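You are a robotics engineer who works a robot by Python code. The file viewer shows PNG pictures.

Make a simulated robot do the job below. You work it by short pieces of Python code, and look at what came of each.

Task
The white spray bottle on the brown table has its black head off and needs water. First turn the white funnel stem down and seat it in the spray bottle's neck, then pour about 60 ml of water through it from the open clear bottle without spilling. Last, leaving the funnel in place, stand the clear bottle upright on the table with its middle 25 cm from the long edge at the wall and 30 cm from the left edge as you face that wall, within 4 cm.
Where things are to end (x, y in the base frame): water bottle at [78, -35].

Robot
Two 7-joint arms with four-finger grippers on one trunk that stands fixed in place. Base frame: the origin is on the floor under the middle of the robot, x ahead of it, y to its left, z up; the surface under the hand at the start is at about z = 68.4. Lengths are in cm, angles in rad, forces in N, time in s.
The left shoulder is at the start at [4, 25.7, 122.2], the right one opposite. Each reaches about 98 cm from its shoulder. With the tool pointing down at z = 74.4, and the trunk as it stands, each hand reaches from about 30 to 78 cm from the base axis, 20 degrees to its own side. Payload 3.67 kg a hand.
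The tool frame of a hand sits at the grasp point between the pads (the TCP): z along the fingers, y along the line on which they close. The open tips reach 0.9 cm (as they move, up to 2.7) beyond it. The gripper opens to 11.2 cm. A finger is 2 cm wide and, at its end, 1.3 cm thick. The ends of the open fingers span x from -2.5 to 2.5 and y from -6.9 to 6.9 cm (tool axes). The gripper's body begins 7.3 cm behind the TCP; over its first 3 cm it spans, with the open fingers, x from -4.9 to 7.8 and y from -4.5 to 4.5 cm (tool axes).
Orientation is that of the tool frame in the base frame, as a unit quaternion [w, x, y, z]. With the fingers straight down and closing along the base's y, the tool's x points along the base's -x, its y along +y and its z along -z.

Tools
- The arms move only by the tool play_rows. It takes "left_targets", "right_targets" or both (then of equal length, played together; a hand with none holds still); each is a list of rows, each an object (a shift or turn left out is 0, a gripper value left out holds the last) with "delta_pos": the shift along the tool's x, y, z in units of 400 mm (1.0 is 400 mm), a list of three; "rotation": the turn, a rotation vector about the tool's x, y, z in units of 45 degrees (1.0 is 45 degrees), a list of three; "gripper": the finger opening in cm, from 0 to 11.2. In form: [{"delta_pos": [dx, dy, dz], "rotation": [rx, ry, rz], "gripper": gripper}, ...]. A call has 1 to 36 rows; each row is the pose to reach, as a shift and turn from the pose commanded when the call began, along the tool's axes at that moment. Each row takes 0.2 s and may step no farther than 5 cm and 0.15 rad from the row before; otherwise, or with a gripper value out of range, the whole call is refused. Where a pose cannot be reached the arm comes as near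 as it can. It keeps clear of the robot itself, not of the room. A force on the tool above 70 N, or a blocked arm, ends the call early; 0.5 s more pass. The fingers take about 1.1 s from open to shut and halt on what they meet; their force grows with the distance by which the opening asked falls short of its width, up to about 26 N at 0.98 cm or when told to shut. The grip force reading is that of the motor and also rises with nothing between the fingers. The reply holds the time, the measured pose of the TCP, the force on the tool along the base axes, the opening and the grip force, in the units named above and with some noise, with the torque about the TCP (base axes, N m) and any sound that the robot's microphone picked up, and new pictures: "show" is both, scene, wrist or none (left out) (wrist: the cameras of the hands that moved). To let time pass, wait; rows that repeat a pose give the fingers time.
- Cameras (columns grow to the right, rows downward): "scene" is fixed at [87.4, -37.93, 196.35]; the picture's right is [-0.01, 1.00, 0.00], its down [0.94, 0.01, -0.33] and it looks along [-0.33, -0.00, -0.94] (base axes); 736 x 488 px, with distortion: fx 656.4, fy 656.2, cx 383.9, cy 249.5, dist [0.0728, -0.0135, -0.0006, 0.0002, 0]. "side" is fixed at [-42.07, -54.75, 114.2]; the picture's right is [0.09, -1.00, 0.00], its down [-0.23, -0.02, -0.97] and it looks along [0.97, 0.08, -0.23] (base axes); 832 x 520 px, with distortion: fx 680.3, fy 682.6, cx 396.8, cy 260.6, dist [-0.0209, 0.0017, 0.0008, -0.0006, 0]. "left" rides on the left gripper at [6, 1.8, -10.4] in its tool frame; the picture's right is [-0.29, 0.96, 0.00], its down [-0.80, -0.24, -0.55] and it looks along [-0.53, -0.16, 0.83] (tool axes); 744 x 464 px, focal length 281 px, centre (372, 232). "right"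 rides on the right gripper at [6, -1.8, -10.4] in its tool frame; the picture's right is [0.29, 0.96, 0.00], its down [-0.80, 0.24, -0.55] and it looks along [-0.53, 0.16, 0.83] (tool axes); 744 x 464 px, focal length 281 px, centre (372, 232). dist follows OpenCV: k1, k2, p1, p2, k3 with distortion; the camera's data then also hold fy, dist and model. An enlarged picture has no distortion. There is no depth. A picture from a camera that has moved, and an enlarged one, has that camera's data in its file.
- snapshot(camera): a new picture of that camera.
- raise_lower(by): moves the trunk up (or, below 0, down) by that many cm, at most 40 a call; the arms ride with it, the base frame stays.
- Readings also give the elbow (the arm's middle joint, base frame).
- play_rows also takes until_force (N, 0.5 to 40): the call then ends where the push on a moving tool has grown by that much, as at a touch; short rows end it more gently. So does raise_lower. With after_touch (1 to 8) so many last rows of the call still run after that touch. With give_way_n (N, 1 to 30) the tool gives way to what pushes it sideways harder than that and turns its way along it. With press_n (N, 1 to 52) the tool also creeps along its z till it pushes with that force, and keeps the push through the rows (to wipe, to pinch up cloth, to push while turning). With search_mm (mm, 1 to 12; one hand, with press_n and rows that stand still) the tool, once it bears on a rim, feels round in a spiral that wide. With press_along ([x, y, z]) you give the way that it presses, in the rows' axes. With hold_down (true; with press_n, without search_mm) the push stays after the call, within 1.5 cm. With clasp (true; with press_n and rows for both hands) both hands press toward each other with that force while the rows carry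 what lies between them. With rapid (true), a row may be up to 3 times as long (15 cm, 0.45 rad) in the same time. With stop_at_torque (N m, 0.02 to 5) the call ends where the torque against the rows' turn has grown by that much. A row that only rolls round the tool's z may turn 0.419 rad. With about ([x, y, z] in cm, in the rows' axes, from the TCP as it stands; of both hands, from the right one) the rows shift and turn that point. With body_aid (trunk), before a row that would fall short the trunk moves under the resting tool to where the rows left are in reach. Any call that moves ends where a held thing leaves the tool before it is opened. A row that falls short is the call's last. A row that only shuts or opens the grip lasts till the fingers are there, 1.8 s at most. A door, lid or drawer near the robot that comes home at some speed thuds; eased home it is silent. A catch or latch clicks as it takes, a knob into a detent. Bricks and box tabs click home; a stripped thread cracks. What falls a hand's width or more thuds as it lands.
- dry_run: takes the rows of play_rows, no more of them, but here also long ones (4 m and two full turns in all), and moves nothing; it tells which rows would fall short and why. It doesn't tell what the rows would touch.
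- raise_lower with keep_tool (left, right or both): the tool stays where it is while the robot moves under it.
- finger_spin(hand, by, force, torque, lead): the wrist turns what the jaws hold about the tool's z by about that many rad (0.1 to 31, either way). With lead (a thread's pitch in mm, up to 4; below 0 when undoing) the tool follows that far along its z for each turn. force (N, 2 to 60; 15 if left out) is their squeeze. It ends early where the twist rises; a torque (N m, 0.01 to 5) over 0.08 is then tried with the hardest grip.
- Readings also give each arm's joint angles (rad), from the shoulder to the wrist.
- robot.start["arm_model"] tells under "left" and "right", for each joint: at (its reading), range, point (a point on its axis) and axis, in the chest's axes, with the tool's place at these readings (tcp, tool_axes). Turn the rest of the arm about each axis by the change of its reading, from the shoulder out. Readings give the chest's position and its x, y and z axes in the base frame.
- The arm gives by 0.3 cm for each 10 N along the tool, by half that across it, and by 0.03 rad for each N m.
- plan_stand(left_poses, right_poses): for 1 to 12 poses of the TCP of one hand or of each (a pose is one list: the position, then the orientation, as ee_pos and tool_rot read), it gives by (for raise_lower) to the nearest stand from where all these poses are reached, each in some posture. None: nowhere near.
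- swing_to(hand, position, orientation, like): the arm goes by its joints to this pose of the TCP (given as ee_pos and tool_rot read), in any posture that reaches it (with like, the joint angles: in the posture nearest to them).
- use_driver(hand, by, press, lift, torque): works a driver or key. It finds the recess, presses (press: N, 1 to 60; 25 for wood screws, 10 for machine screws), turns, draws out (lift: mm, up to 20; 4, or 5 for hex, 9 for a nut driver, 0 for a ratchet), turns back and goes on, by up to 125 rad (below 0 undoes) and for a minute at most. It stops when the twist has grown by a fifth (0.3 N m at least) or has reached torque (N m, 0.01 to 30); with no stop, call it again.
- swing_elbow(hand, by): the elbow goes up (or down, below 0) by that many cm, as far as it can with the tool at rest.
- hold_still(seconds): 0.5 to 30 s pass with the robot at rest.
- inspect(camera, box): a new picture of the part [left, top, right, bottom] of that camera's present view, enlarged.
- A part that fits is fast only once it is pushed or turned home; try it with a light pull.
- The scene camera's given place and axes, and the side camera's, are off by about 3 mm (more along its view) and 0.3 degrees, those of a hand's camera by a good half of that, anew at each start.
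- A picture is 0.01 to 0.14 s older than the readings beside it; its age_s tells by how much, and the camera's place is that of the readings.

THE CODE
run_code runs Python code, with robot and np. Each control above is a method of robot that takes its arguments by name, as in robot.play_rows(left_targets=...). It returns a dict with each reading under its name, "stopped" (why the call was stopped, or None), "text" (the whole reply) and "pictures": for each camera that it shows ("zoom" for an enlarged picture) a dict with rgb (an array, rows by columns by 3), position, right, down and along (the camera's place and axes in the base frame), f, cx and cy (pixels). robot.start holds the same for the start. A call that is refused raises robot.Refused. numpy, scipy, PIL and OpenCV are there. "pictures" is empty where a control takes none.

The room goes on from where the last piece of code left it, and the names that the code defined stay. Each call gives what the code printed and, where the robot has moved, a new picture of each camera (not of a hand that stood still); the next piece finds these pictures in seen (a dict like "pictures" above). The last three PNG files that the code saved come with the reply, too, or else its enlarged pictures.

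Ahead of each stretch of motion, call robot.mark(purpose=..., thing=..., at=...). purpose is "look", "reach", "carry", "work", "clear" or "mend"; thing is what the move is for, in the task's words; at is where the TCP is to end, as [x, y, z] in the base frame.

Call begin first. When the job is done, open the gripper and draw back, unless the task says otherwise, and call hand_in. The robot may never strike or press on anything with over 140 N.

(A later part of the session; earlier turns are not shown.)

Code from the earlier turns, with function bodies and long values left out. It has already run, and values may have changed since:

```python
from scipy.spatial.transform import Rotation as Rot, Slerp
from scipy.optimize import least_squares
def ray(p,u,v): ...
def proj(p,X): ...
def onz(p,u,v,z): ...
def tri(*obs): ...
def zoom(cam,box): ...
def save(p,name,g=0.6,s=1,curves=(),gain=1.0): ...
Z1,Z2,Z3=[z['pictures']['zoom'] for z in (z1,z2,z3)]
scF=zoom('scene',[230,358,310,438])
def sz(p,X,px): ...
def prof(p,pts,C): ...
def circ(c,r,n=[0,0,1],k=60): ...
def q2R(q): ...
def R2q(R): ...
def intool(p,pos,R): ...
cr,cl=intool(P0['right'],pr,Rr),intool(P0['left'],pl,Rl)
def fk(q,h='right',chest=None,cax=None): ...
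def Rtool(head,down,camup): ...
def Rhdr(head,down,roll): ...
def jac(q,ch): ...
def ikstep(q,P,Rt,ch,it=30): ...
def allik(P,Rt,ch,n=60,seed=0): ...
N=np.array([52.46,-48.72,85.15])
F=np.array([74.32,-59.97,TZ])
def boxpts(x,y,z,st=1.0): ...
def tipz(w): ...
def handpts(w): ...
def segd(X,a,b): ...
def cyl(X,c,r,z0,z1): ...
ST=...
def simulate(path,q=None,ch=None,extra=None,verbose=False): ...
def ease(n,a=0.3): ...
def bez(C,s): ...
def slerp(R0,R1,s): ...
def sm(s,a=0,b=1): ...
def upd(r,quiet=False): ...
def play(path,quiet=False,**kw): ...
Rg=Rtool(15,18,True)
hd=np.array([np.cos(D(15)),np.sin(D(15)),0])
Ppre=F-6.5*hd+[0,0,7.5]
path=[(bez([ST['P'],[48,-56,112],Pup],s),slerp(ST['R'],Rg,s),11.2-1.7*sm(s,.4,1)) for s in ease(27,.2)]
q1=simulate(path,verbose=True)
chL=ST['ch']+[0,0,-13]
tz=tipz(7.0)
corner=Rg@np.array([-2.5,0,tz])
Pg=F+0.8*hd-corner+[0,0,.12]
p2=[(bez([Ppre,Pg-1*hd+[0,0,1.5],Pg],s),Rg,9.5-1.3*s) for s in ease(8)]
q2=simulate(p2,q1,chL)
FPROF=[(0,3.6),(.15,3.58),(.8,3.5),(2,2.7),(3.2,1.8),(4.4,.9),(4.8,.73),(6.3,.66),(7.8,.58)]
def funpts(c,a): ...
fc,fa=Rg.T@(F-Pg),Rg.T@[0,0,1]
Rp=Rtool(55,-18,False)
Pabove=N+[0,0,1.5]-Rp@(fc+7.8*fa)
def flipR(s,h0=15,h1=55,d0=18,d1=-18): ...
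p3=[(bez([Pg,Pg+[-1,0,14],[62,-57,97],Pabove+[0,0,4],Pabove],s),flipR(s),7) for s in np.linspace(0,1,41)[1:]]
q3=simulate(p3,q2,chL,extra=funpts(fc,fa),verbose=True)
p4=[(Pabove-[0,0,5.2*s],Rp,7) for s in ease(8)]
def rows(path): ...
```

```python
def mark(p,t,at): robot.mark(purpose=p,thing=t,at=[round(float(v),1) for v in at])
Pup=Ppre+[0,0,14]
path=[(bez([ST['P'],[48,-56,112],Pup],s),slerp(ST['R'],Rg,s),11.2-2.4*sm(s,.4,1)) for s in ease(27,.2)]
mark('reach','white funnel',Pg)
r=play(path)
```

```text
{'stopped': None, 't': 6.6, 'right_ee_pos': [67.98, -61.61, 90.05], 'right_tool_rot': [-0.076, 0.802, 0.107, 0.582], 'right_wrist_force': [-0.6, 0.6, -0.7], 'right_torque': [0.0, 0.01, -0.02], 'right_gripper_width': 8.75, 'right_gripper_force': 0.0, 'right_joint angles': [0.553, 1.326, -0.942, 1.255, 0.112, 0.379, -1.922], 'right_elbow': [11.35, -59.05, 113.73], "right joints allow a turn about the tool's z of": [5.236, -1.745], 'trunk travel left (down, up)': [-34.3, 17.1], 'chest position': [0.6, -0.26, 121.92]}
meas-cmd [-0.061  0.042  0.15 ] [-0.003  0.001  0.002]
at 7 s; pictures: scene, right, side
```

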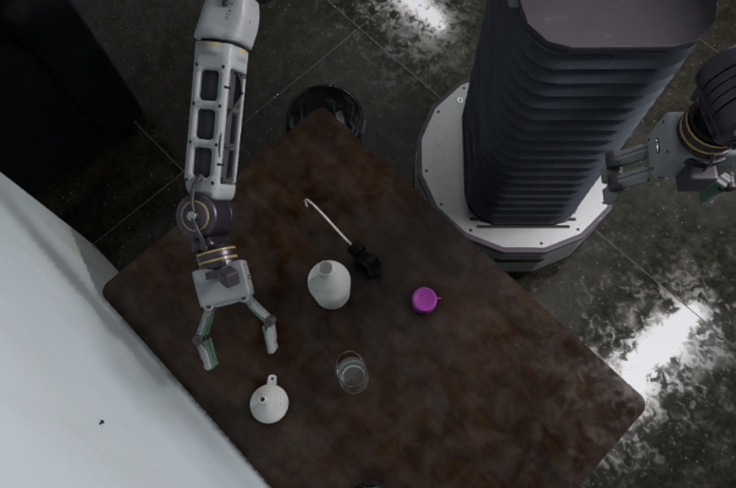

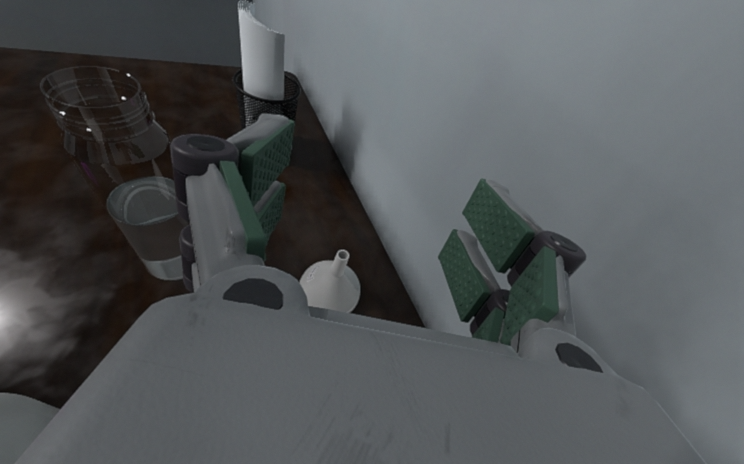

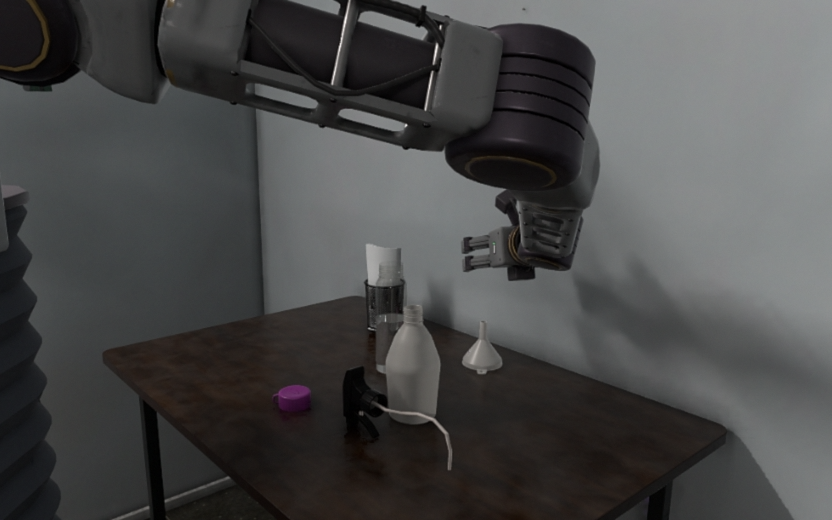

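```python
hF1=zoom('right',[290,240,370,320]); save(hF1,'a.png',gain=1.3,s=1.5)
hW1=zoom('right',[20,55,220,290]); save(hW1,'b.png',gain=1.8,s=1.8)
sH=zoom('side',[450,180,600,295]); save(sH,'c.png',gain=1.6,s=1.5)
Pm1,Rm1=ST['Pm'].copy(),ST['Rm'].copy(); scH=zoom('scene',[170,190,300,380])
```

```text
at 7 s; pictures: a.png, b.png, c.png
```

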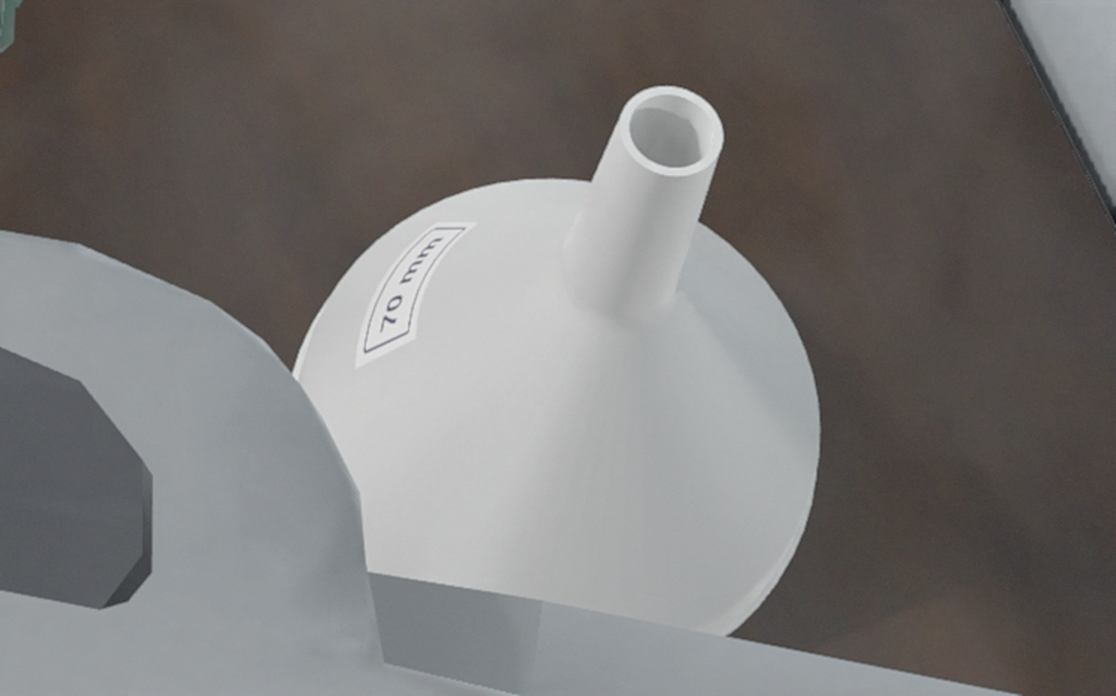

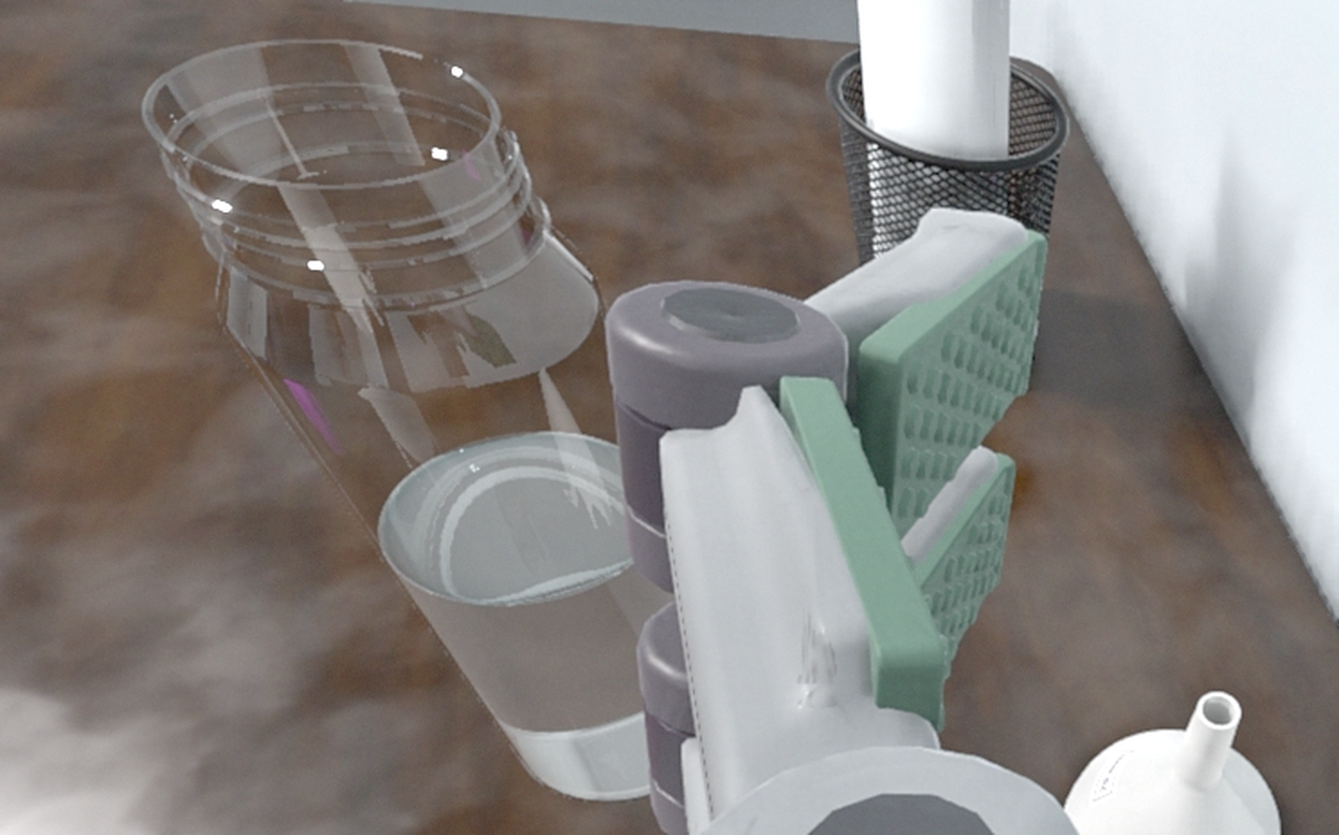

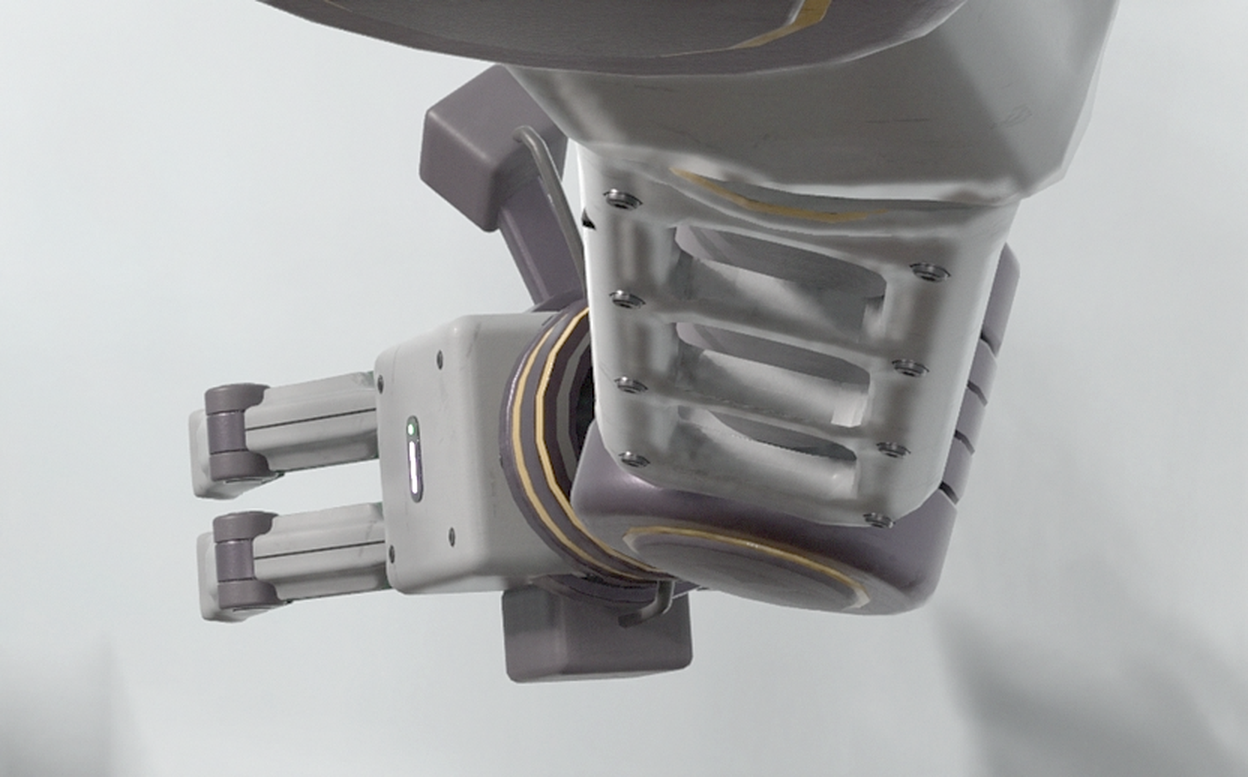

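```python
print('stem tip',tri((hF1,672/1.5,131/1.5),(scF,319.5,250)),onz(hF1,672/1.5,131/1.5,76.18),tri((hF1,672/1.5,131/1.5),(scF,319.5,250),(Z2,422.5,108)))
def fitcirc(views,x0,fixz=None,fixr=None):
    def res(x):
        out=[]
        z=x[2] if fixz is None else fixz; rr=x[3] if fixr is None else fixr
        for p,pts,s in views:
            for u,v in pts:
                X=onz(p,u/s,v/s,z); out.append(np.linalg.norm(X[:2]-x[:2])-rr)
        return out+[1e-3*(x[2]-x0[2]),1e-3*(x[3]-x0[3])]
    o=least_squares(res,x0); return o.x,np.abs(o.fun).max()
mouth=[(143,108),(200,57),(320,39),(420,54),(480,82),(501,118),(470,161),(400,183),(320,189),(230,180),(165,150)]
lev=[(379,530),(400,482),(460,446),(540,432),(600,440),(400,574),(450,601),(500,606),(560,596),(620,572)]
print('mouth',fitcirc([(hW1,mouth,1.8)],[69.6,-44,87.5,2.1],fixz=87.5)); print('level',fitcirc([(hW1,lev,1.8)],[69.6,-44,78,2.6],fixz=78.0))
print('holder',tri((hW1,948/1.8,106/1.8),(Z1,303,128)))
print('box corner',proj(sH,np.array([[-4.9,1.6,-8.5],[-4.9,-1.6,-12],[-2.5,5.6,1.8],[2.5,5.6,1.8],[7.8,0,-9]])@Rm1.T+Pm1)*1.5)
def trunk(by,**kw):
    z0=ST['r']['chest position'][2]
    r=robot.raise_lower(by=by,**kw)
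    if 'keep_tool' not in kw: ST['P']=ST['P']+[0,0,by if not r['stopped'] else r['chest position'][2]-z0]
    upd(r); return r
r=trunk(-14)
```

```text
stem tip (array([ 74.424, -60.118,  76.436]), [0.28, 0.28]) [ 74.706 -60.355  76.18 ] (array([ 74.455, -60.184,  76.207]), [0.27, 0.32, 0.12])
mouth (array([ 70.045, -44.477,  87.5  ,   2.123]), np.float64(0.05287535966913337))
level (array([ 70.094, -44.356,  78.   ,   2.651]), np.float64(0.04433303349079676))
holder (array([ 92.322, -40.718,  78.201]), [0.06, 0.06])
box corner [[624.339 671.463]
 [540.357 668.234]
 [624.226 593.597]
 [609.607 393.617]
 [523.325 110.065]]
{'stopped': None, 't': 8.8, 'right_ee_pos': [67.93, -61.56, 76.4], 'right_tool_rot': [-0.077, 0.802, 0.108, 0.582], 'right_wrist_force': [0.0, -0.3, 0.8], 'right_torque': [0.02, -0.02, -0.01], 'right_gripper_width': 8.75, 'right_gripper_force': 0.0, 'right_joint angles': [0.569, 1.33, -0.96, 1.255, 0.124, 0.379, -1.929], 'right_elbow': [11.45, -59.06, 99.96], 'trunk travel left (down, up)': [-20.3, 31.1], 'chest position': [0.39, -0.22, 108.29]}
meas-cmd [-0.111  0.092  0.5  ] [-0.002  0.001  0.004]
at 9 s; pictures: scene, right, left, side
```

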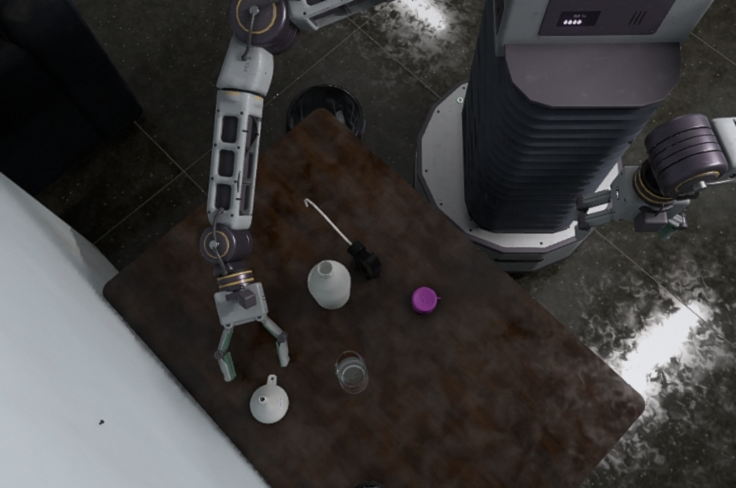

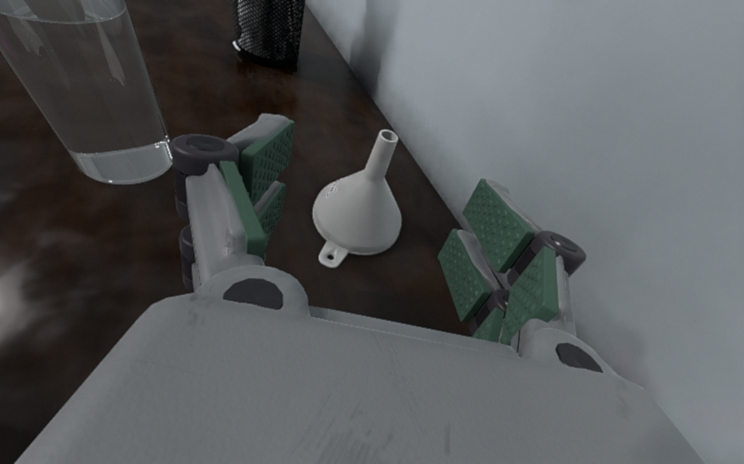

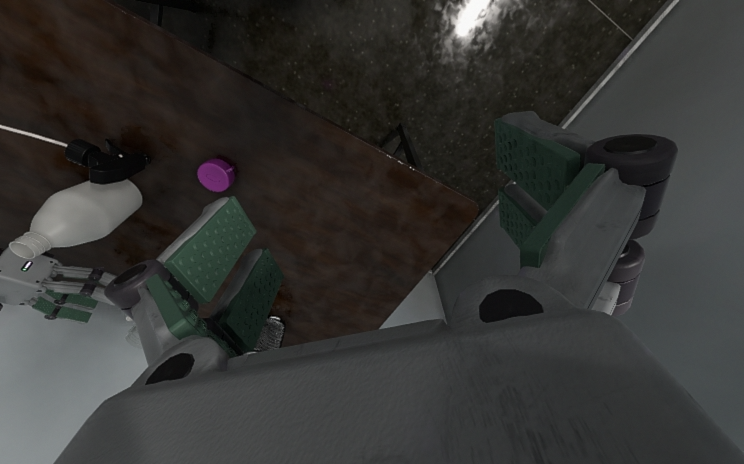

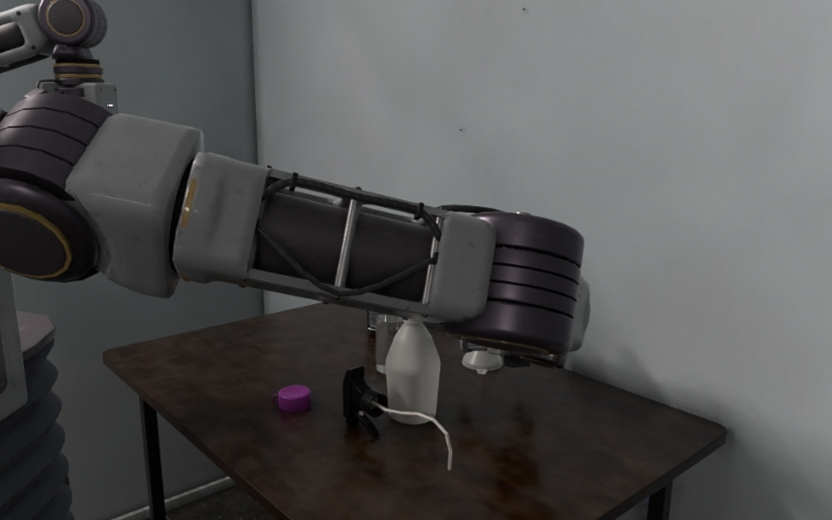

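```python
hF2=zoom('right',[300,120,420,275]); save(hF2,'a.png',gain=1.3,s=2)
sn=robot.snapshot(camera='right'); print({k:v for k,v in sn.items() if k!='pictures'})
print(hF2['position'],ST['Pm']+ST['Rm']@[6,-1.8,-10.4])
sc2=zoom('scene',[205,325,305,430]); save(sc2,'b.png',gain=1.3,s=1.8)
hP=zoom('right',[230,100,530,330]); save(hP,'c.png',gain=1.3,s=2)
print(r['text'])
```

```text
{'stopped': None, 'text': 'taken', 'taken': ''}
[ 59.66 -62.15  85.28] [ 59.71  -61.915  85.328]
t: 8.8
left_ee_pos: [50.76, -2.32, 102.84]
left_tool_rot: [-0.001, -0.001, 1.0, 0.002]
left_wrist_force: [0.5, 0.4, -1.3]
left_torque: [-0.04, -0.02, 0.04]
left_gripper_width: 11.2
left_gripper_force: 0.3
left_joint angles: [1.665, 0.321, -1.276, 1.62, 1.679, -1.888, 1.332]
left_elbow: [38.25, 33.73, 112.9]
right_ee_pos: [67.93, -61.56, 76.4]
right_tool_rot: [-0.077, 0.802, 0.108, 0.582]
right_wrist_force: [0.0, -0.3, 0.8]
right_torque: [0.02, -0.02, -0.01]
right_gripper_width: 8.75
right_gripper_force: 0.0
right_joint angles: [0.569, 1.33, -0.96, 1.255, 0.124, 0.379, -1.929]
right_elbow: [11.45, -59.06, 99.96]
trunk travel left (down, up): [-20.3, 31.1]
chest position: [0.39, -0.22, 108.29]
chest axes: [[1.0, 0.0, -0.0041], [0.0, 1.0, 0.0023], [0.0041, -0.0023, 1.0]]
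at 9 s; pictures: a.png, b.png, c.png
```

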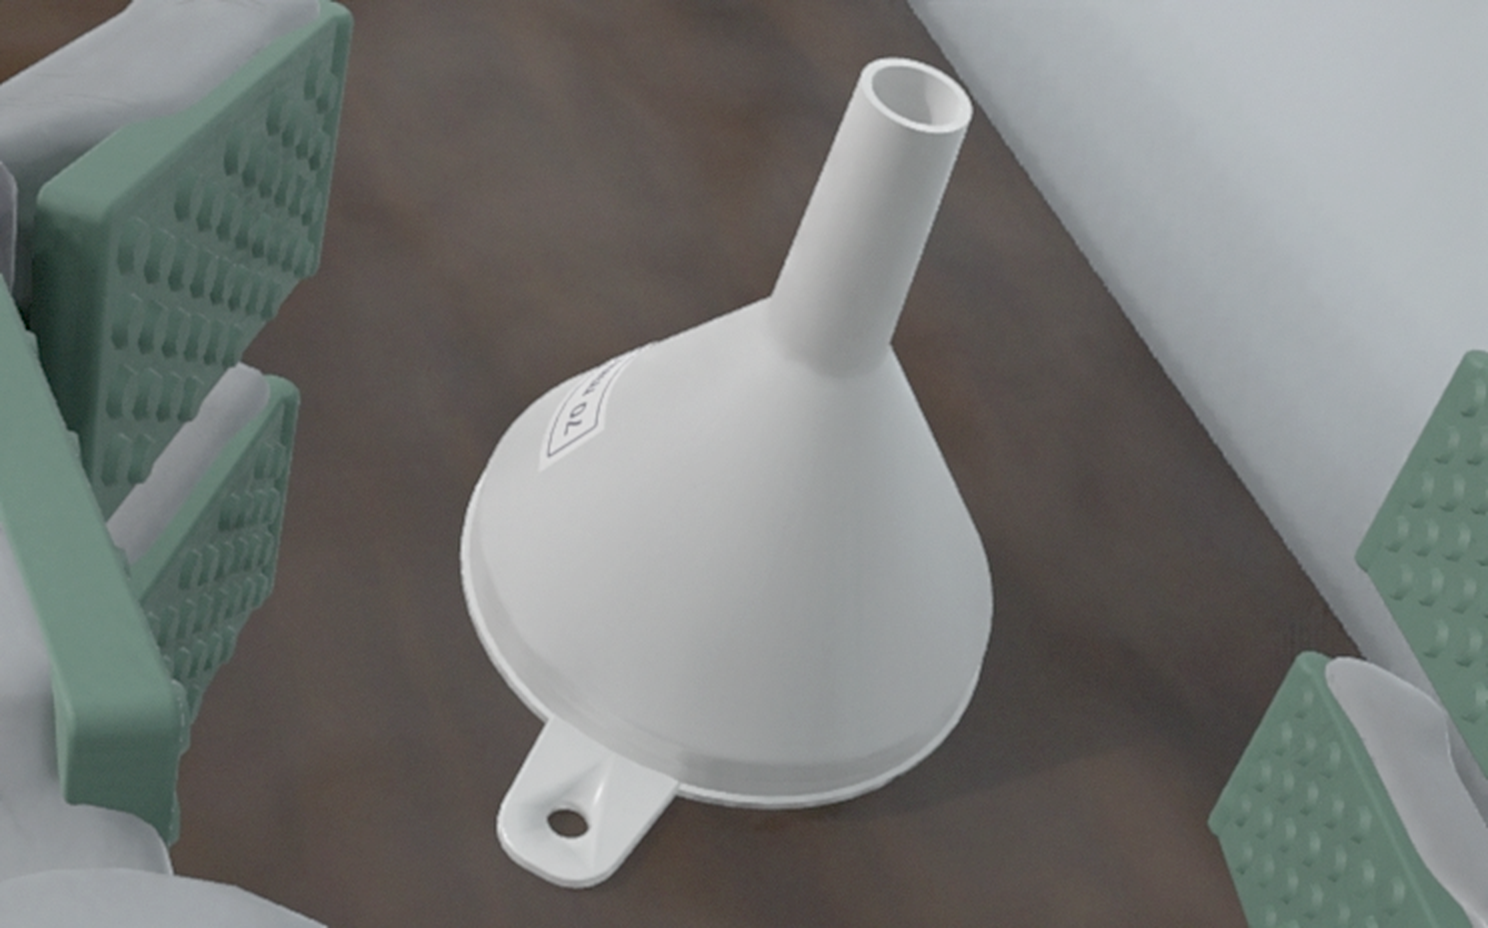

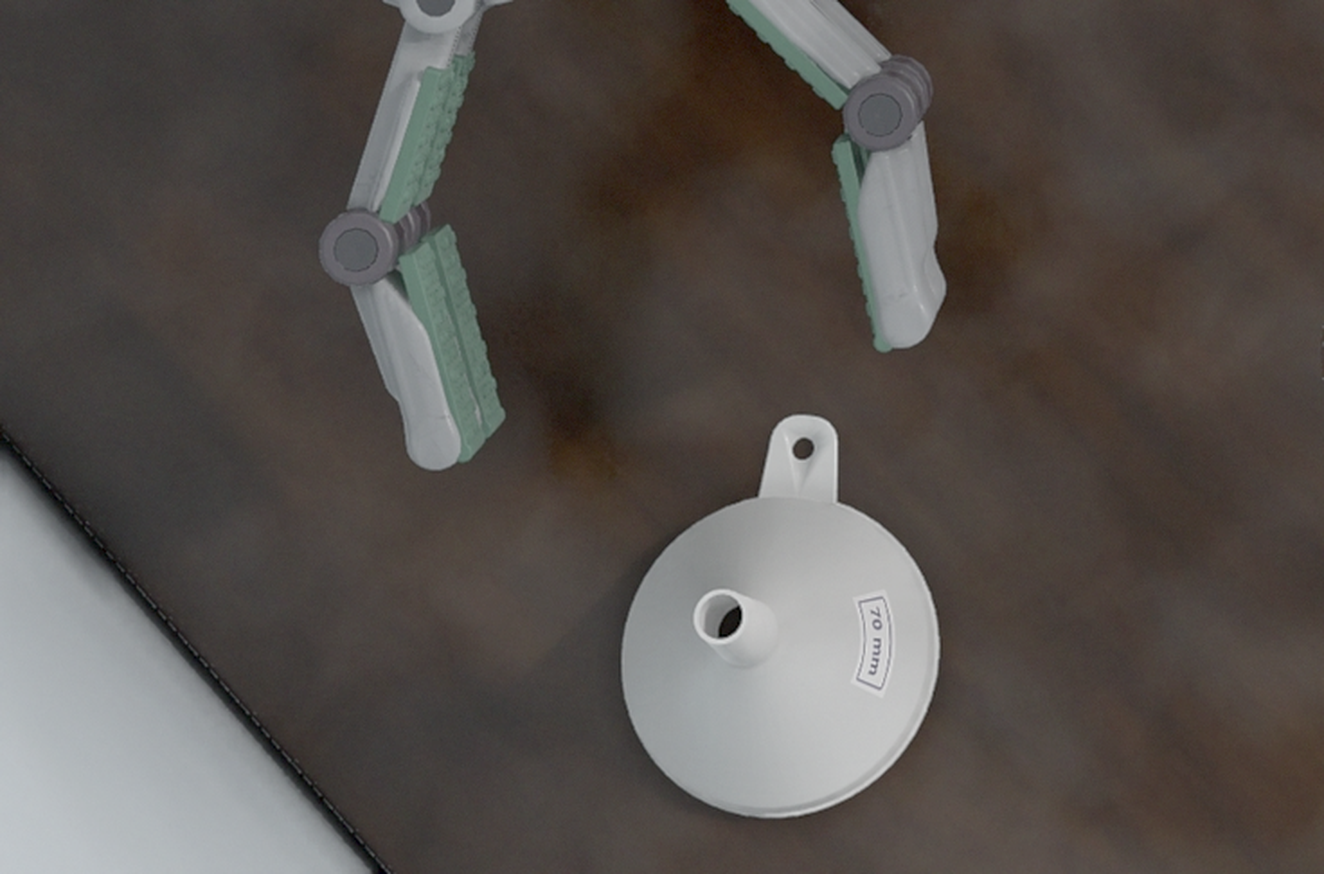

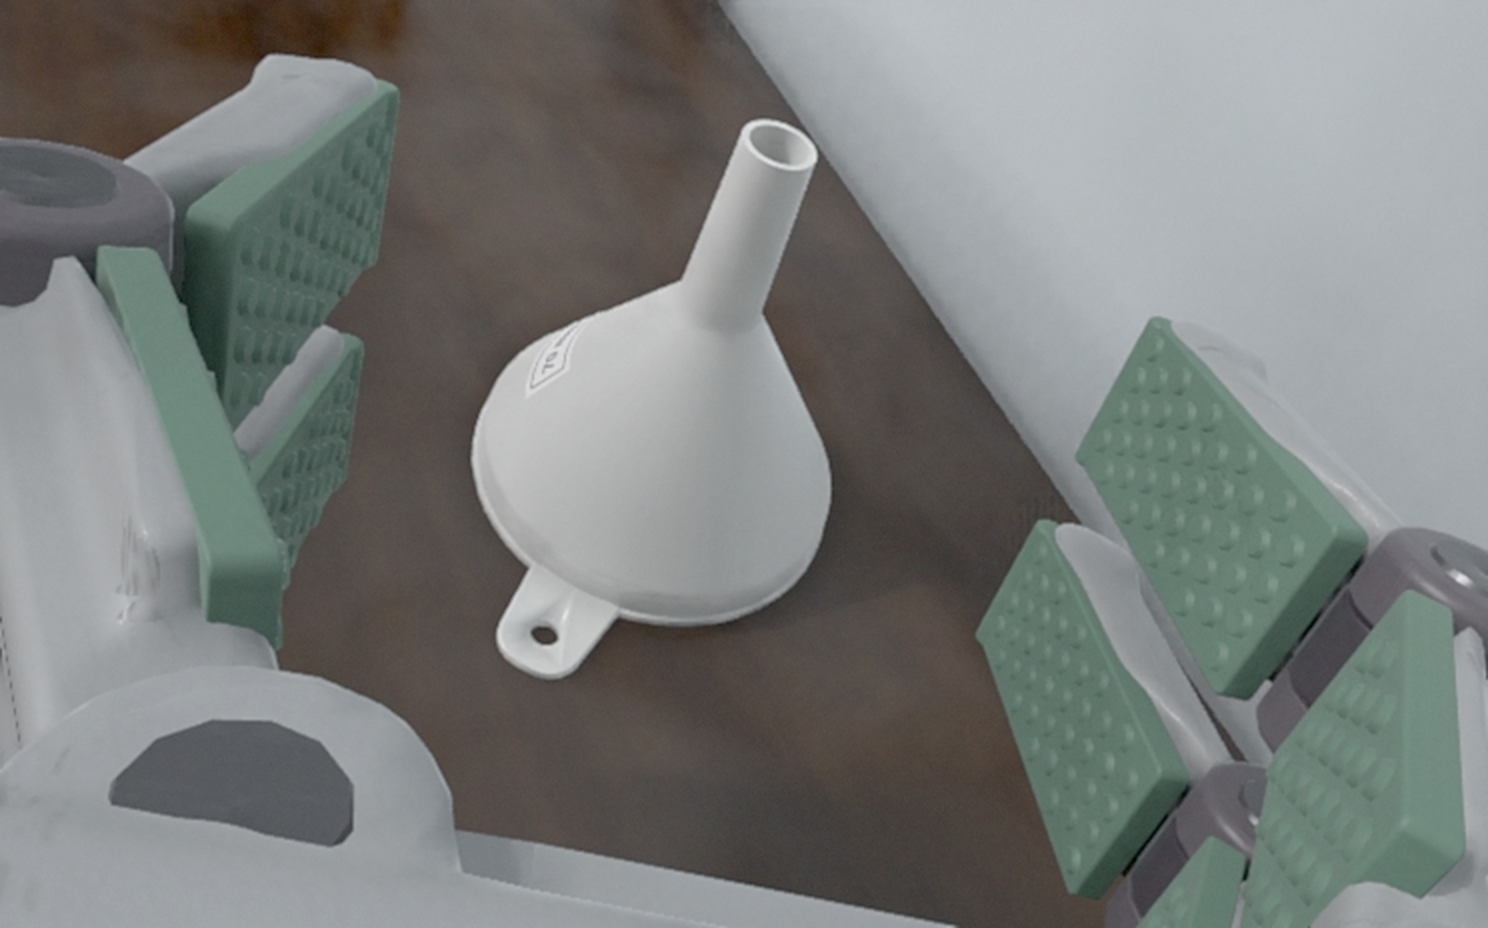

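```python
Pm2,Rm2=ST['Pm'].copy(),ST['Rm'].copy()
ct=intool(hP,Pm2,Rm2); print(ct['position'],ct['right'],ct['down'],ct['along'],cr['position'])
def ony(p,u,v,y): o,d=ray(p,u,v); return o+d*(y-o[1])/d[1]
for uv in [(399,85),(381,264),(364,340),(349,479),(228,218)]: print(ony(ct,uv[0]/2,uv[1]/2,-4.42))
for uv in [(1151,317),(1076,460),(1038,519),(976,636),(1345,540),(1225,697),(1168,785),(1072,896)]: print(ony(ct,uv[0]/2,uv[1]/2,4.42))
print('stem tip hand stereo',tri((hF1,672/1.5,131/1.5),(hF2,916/2,95.5/2)))
rim=[(461,560),(470,500),(470,615),(500,675),(545,720),(700,801),(770,809),(850,799),(920,762),(965,705)]
print(fitcirc([(hF2,rim,2)],[74.5,-60,68.4,3.6],fixr=3.59),fitcirc([(hF2,rim,2)],[74.5,-60,68.4,3.6],fixz=68.4))
print('tip on z',onz(hF2,458,47.75,76.2))
# scene: fingers
for nm,uv,t in [('kn+y',(355,249),[2.6,5.8,-2.9]),('kn-y',(879,115),[2.6,-5.8,-2.9]),('tip+y top',(470,460),[2.45,4.42,1.9]),('tip+y low',(506,415),[-2.45,4.42,1.9]),('tip-y top',(876,351),[2.45,-4.42,1.9])]:
    X=Rm2@t+Pm2; Y=onz(sc2,uv[0]/1.8,uv[1]/1.8,X[2]); print(nm,Y-X,Rm2.T@(Y-Pm2))
print('funnel in scene',onz(sc2,719/1.8,615/1.8,76.2),onz(sc2,781/1.8,657/1.8,68.5))
```

```text
[  5.92   -1.586 -10.49 ] [ 0.289  0.957 -0.001] [-0.798  0.24  -0.553] [-0.529  0.16   0.833] [  6.001  -1.889 -10.452]
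[ 1.728 -4.42   4.519]
[-0.917 -4.42   5.049]
[-1.926 -4.42   4.601]
[-4.593 -4.42   4.988]
[ 2.041 -4.42  -1.606]
[2.637 4.42  1.108]
[0.808 4.42  1.03 ]
[-0.133  4.42   1.153]
[-1.999  4.42   1.1  ]
[ 2.705  4.42  -3.345]
[ 1.009  4.42  -3.301]
[ 0.     4.42  -3.377]
[-1.767  4.42  -3.22 ]
stem tip hand stereo (array([ 74.694, -60.384,  76.203]), [0.03, 0.03])
(array([ 74.818, -60.385,  68.383,   3.6  ]), np.float64(0.032542133867239365)) (array([ 74.802, -60.387,  68.4  ,   3.586]), np.float64(0.03258364093789812))
tip on z [ 74.702 -60.411  76.2  ]
kn+y [-0.43  0.08  0.  ] [ 2.478  5.609 -3.274]
kn-y [-0.425 -0.181  0.   ] [ 2.458 -5.737 -3.335]
tip+y top [-0.253  0.032  0.   ] [2.377 4.323 1.676]
tip+y low [-0.42   0.078  0.   ] [-2.569  4.234  1.534]
tip-y top [-0.369 -0.022  0.   ] [ 2.338 -4.496  1.556]
funnel in scene [ 74.254 -59.933  76.2  ] [ 74.326 -59.863  68.5  ]
at 9 s; pictures: none, as the robot has not moved
```

```python
for i in range(4):
    p=robot.snapshot(camera='right')['pictures']['right']; print(p['position'],p['along'],p['right'])
print(intool(hF1,Pm1,Rm1)['position'],intool(seen['right'],Pm2,Rm2)['position'])
uvs=np.array([(399,85),(381,264),(364,340),(349,479),(1151,317),(1076,460),(1038,519),(976,636),(228,218),(1345,540),(1225,697),(1168,785),(1072,896)])/2
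def camT(x,base):
    c=dict(base);c['position']=np.array(x[:3]);Rr_=Rot.from_rotvec(x[3:6]).as_matrix()
    for k in('right','down','along'): c[k]=Rr_@base[k]
    return c
def res(x):
    zt,zb,xo,xi,y=x[6:11]
    X=[[xo,-y,zt],[xi,-y,zt],[-xi,-y,zt],[-xo,-y,zt],[xo,y,zt],[xi,y,zt],[-xi,y,zt],[-xo,y,zt],[xo,-y,zb],[xo,y,zb],[xi,y,zb],[-xi,y,zb],[-xo,y,zb]]
    return np.r_[(proj(camT(x,ct),np.array(X))-uvs).ravel()/2,(x[:3]-[6,-1.8,-10.4])/.25,x[3:6]/.004,(zt-1.85)/.15,(y-4.42)/.08]
o=least_squares(res,[6,-1.8,-10.4,0,0,0,1.85,-2.7,2.45,.55,4.42]); print(o.x,o.fun)
```

```text
[ 59.66 -62.15  85.28] [ 0.648  0.009 -0.761] [ 0.337 -0.9    0.277]
[ 59.66 -62.15  85.28] [ 0.648  0.009 -0.761] [ 0.337 -0.9    0.277]
[ 59.66 -62.15  85.28] [ 0.648  0.009 -0.761] [ 0.337 -0.9    0.277]
[ 59.66 -62.15  85.28] [ 0.648  0.009 -0.761] [ 0.337 -0.9    0.277]
[  5.925  -1.671 -10.606] [  5.92   -1.586 -10.49 ]
[  5.82   -1.987 -10.512   0.004   0.007   0.001   1.89   -2.752   2.446   0.515   4.403] [-0.685 -0.202 -2.245 -1.75  -0.849 -0.402 -1.875 -1.11   1.326 -0.737  1.032 -1.599  1.451  0.286  1.598 -0.837  3.1    2.494 -0.643 -1.792 -1.469  1.653
 -1.294 -0.852 -0.237  3.175 -0.718 -0.749 -0.447  0.896  1.669  0.353  0.268 -0.207]
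at 9 s; pictures: none, as the robot has not moved
```

```python
CAL=camT(o.x,ct)
def hc(p):
    c=dict(p)
    for k in('position','right','down','along'): c[k]=CAL[k]
    return c
def hw(p,P=None,R=None):
    P=ST['Pm'] if P is None else P;R=ST['Rm'] if R is None else R;c=hc(p)
    c['position']=R@c['position']+P
    for k in('right','down','along'): c[k]=R@c[k]
    return c
x,e=fitcirc([(hw(hF2),rim,2)],[74.5,-60,68.4,3.6],fixr=3.59); print(x,e,onz(hw(hF2),458,47.75,x[2]+7.82))
F=np.array([74.68,-59.95,68.42])
ST['P']=np.array([68.0,-61.65,76.25])
Pg=F+0.75*hd-corner+[0,0,.1]; print(Pg)
Pe=Pg+[0,0,.7]
p2=[(bez([ST['P'],Pe-1.2*hd+[0,0,1.5],Pe],s),Rg,8.8-.8*sm(s,.5,1)) for s in ease(9)]
simulate(p2)
mark('reach','white funnel',Pg)
r=play(p2)
hF3=zoom('right',[260,120,480,345]); save(hF3,'a.png',gain=1.3,s=2)
sc3=zoom('scene',[220,355,315,440]); save(sc3,'b.png',gain=1.3,s=1.8)
sd3=zoom('side',[440,325,525,390]); save(sd3,'c.png',gain=1.5,s=1.5)
```

```text
[ 74.752 -59.899  68.374   3.6  ] 0.0340772500918618 [ 74.613 -59.954  76.194]
[ 74.003 -60.131  71.62 ]
{'table': (0.89, 8), 'wall': (3.12, 8), 'spray': (6.99, 8), 'water': (7.77, 5), 'holder': (17.45, 8), 'head': (8.02, 8), 'funnel': (0.4, 7)} q [ 0.759  1.064 -1.069  0.924 -0.047  0.445 -1.849] elbow [ 18.502 -55.015  95.273]
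{'stopped': None, 't': 10.8, 'right_ee_pos': [73.89, -60.19, 72.31], 'right_tool_rot': [-0.078, 0.802, 0.107, 0.583], 'right_wrist_force': [0.4, -0.7, -0.9], 'right_torque': [0.01, -0.02, 0.01], 'right_gripper_width': 8.09, 'right_gripper_force': 0.1, 'right_joint angles': [0.737, 1.091, -1.045, 0.97, -0.049, 0.431, -1.847], 'right_elbow': [17.81, -55.33, 95.42], "right joints allow a turn about the tool's z of": [5.411, -1.571], 'trunk travel left (down, up)': [-20.3, 31.1], 'chest position': [0.55, -0.25, 108.24]}
meas-cmd [-0.113 -0.059 -0.01 ] [ 0.    -0.     0.004]
at 11 s; pictures: scene, right, side, a.png, b.png, c.png
```

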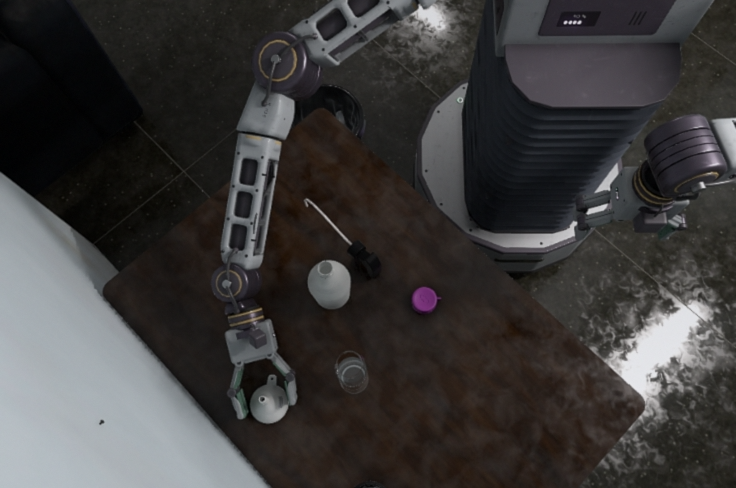

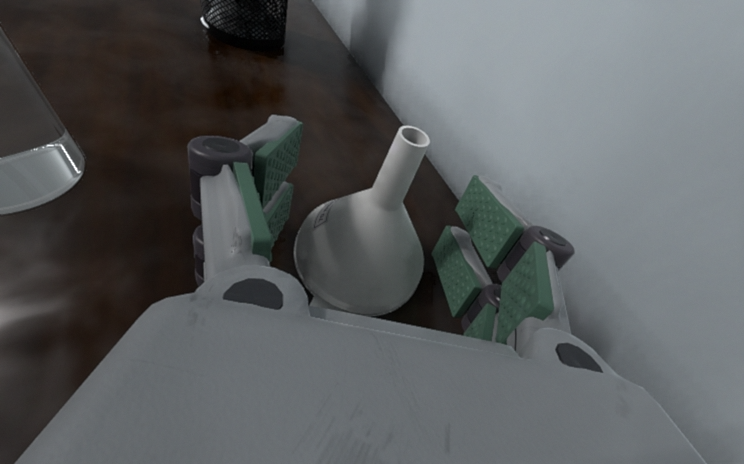

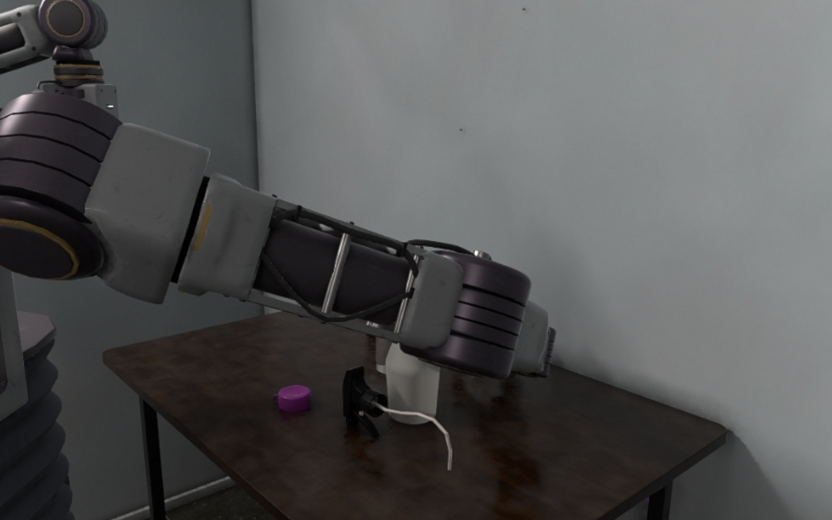

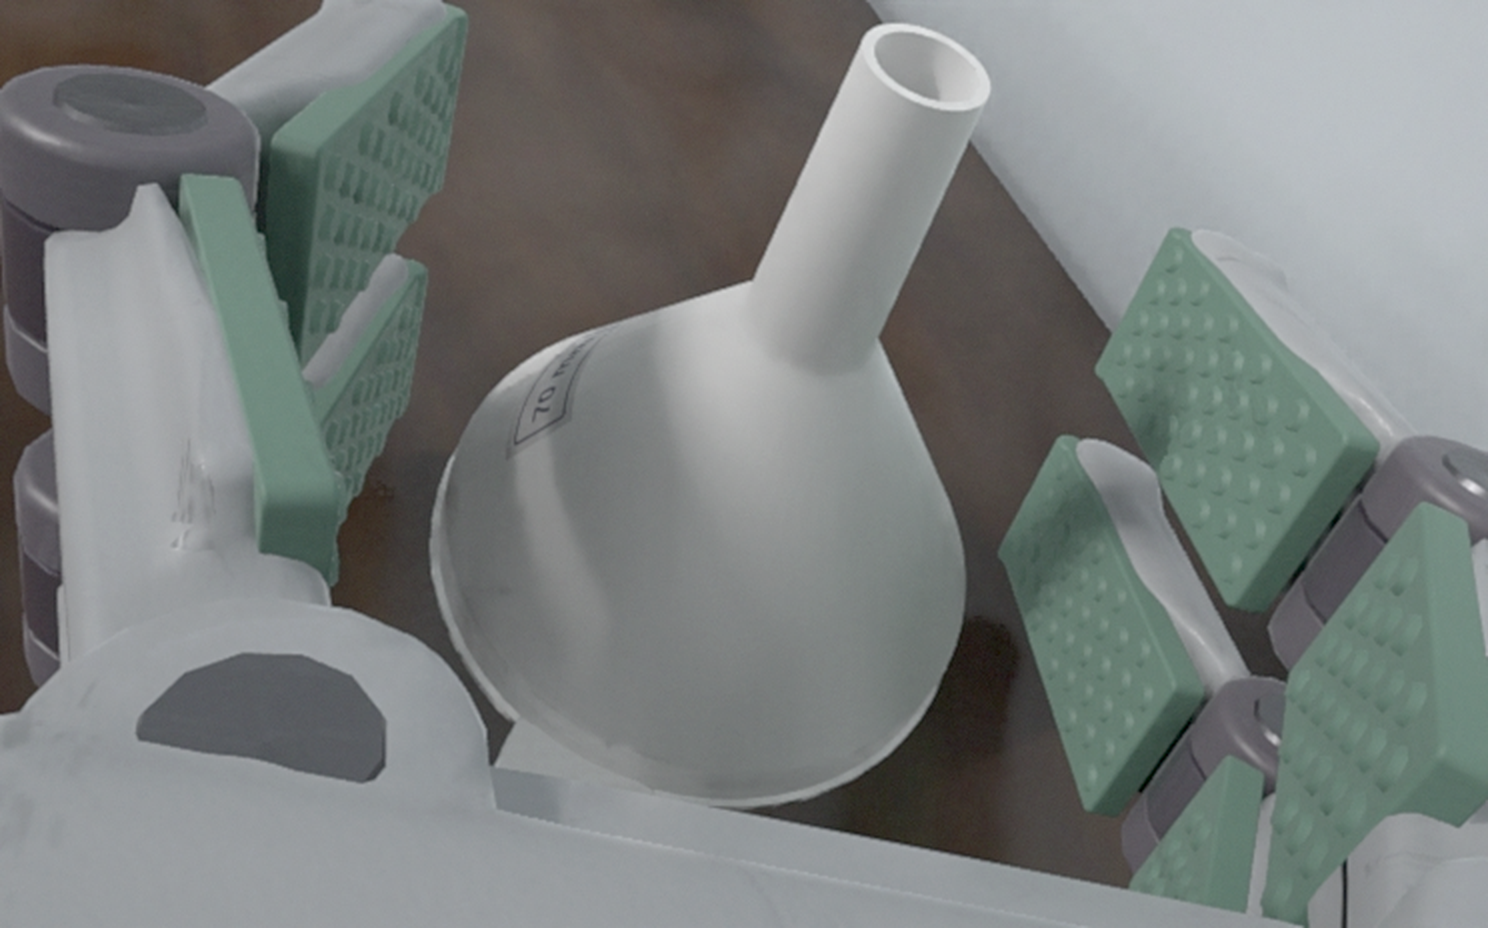

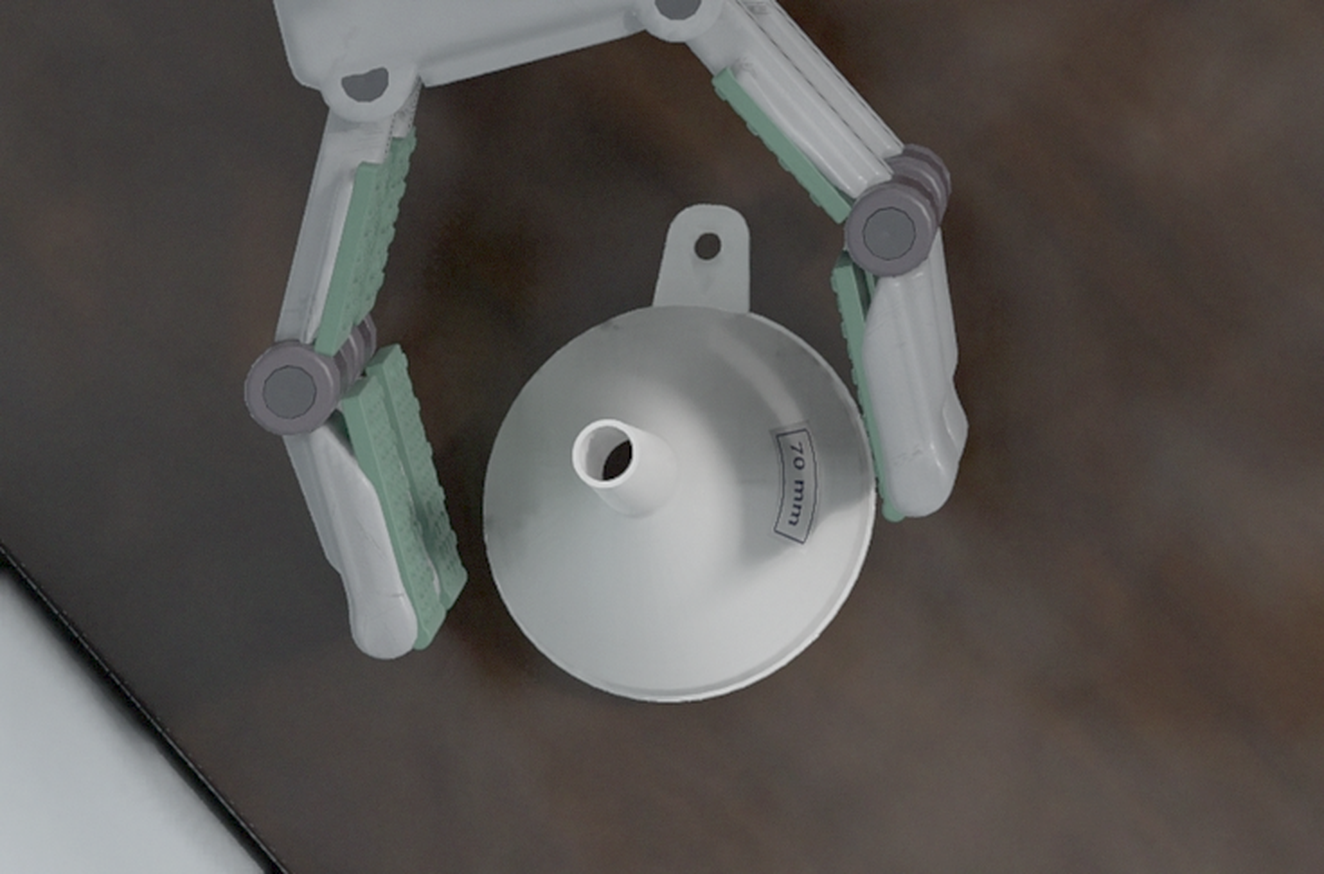

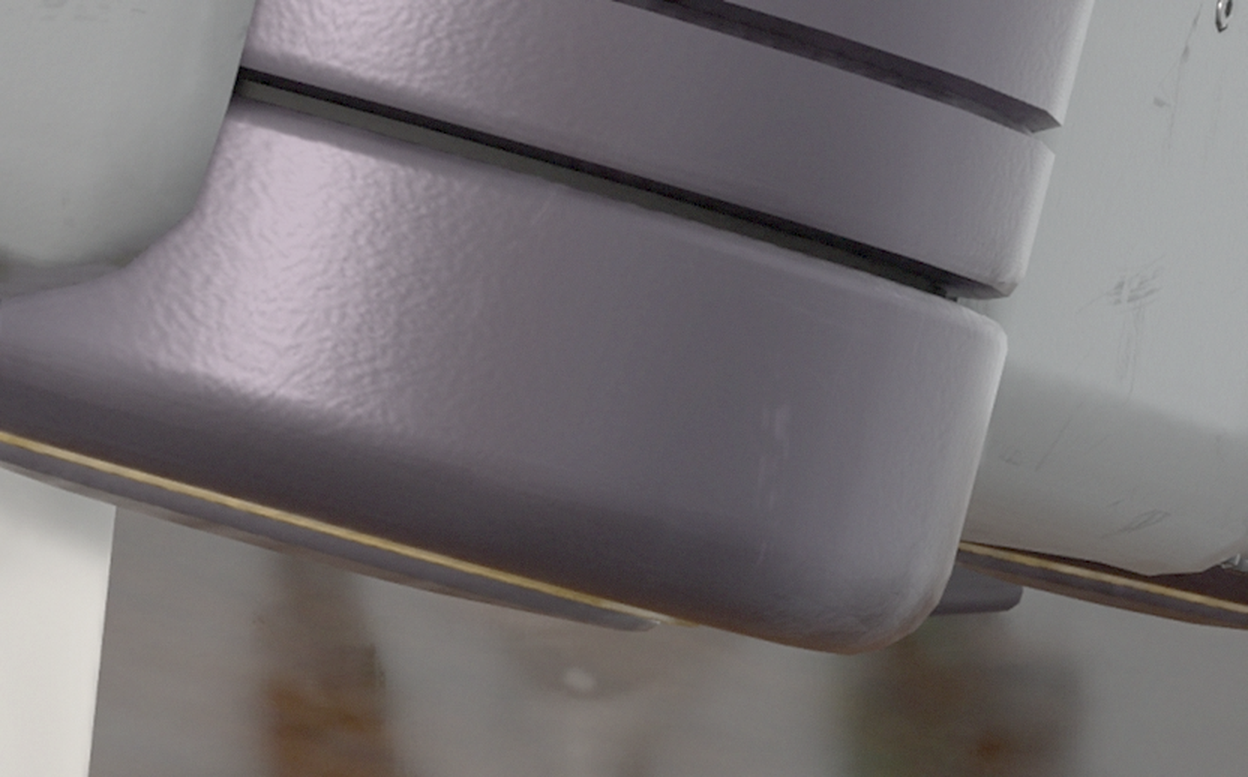

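```python
rim3=[(430,545),(440,480),(441,610),(470,675),(510,720),(700,805),(760,807),(830,791),(890,757),(935,705)]
x,e=fitcirc([(hw(hF3),rim3,2)],[74.5,-60,68.4,3.6],fixr=3.59); print(x,e,onz(hw(hF3),926/2,67/2,x[2]+7.82))
lat=np.array([-hd[1],hd[0],0]); cor=ST['Pm']+ST['Rm']@[-2.5,0,tipz(8.09)]
print('corner rel funnel: fwd,lat,up',(cor-x[:3])@hd,(cor-x[:3])@lat,(cor-x[:3])[2])
c=onz(sc3,468/1.8,578/1.8,69.3); f=onz(sc3,679/1.8,505/1.8,68.5); print((c-f)@hd,(c-f)@lat)
```

```text
[ 74.593 -60.142  68.58    3.6  ] 0.031246955368370966 [ 74.001 -60.169  76.4  ]
corner rel funnel: fwd,lat,up 0.5243762874950572 0.14116826799539497 0.7078722445555456
0.4557659900461519 -3.8603368907254474
at 11 s; pictures: none, as the robot has not moved
```

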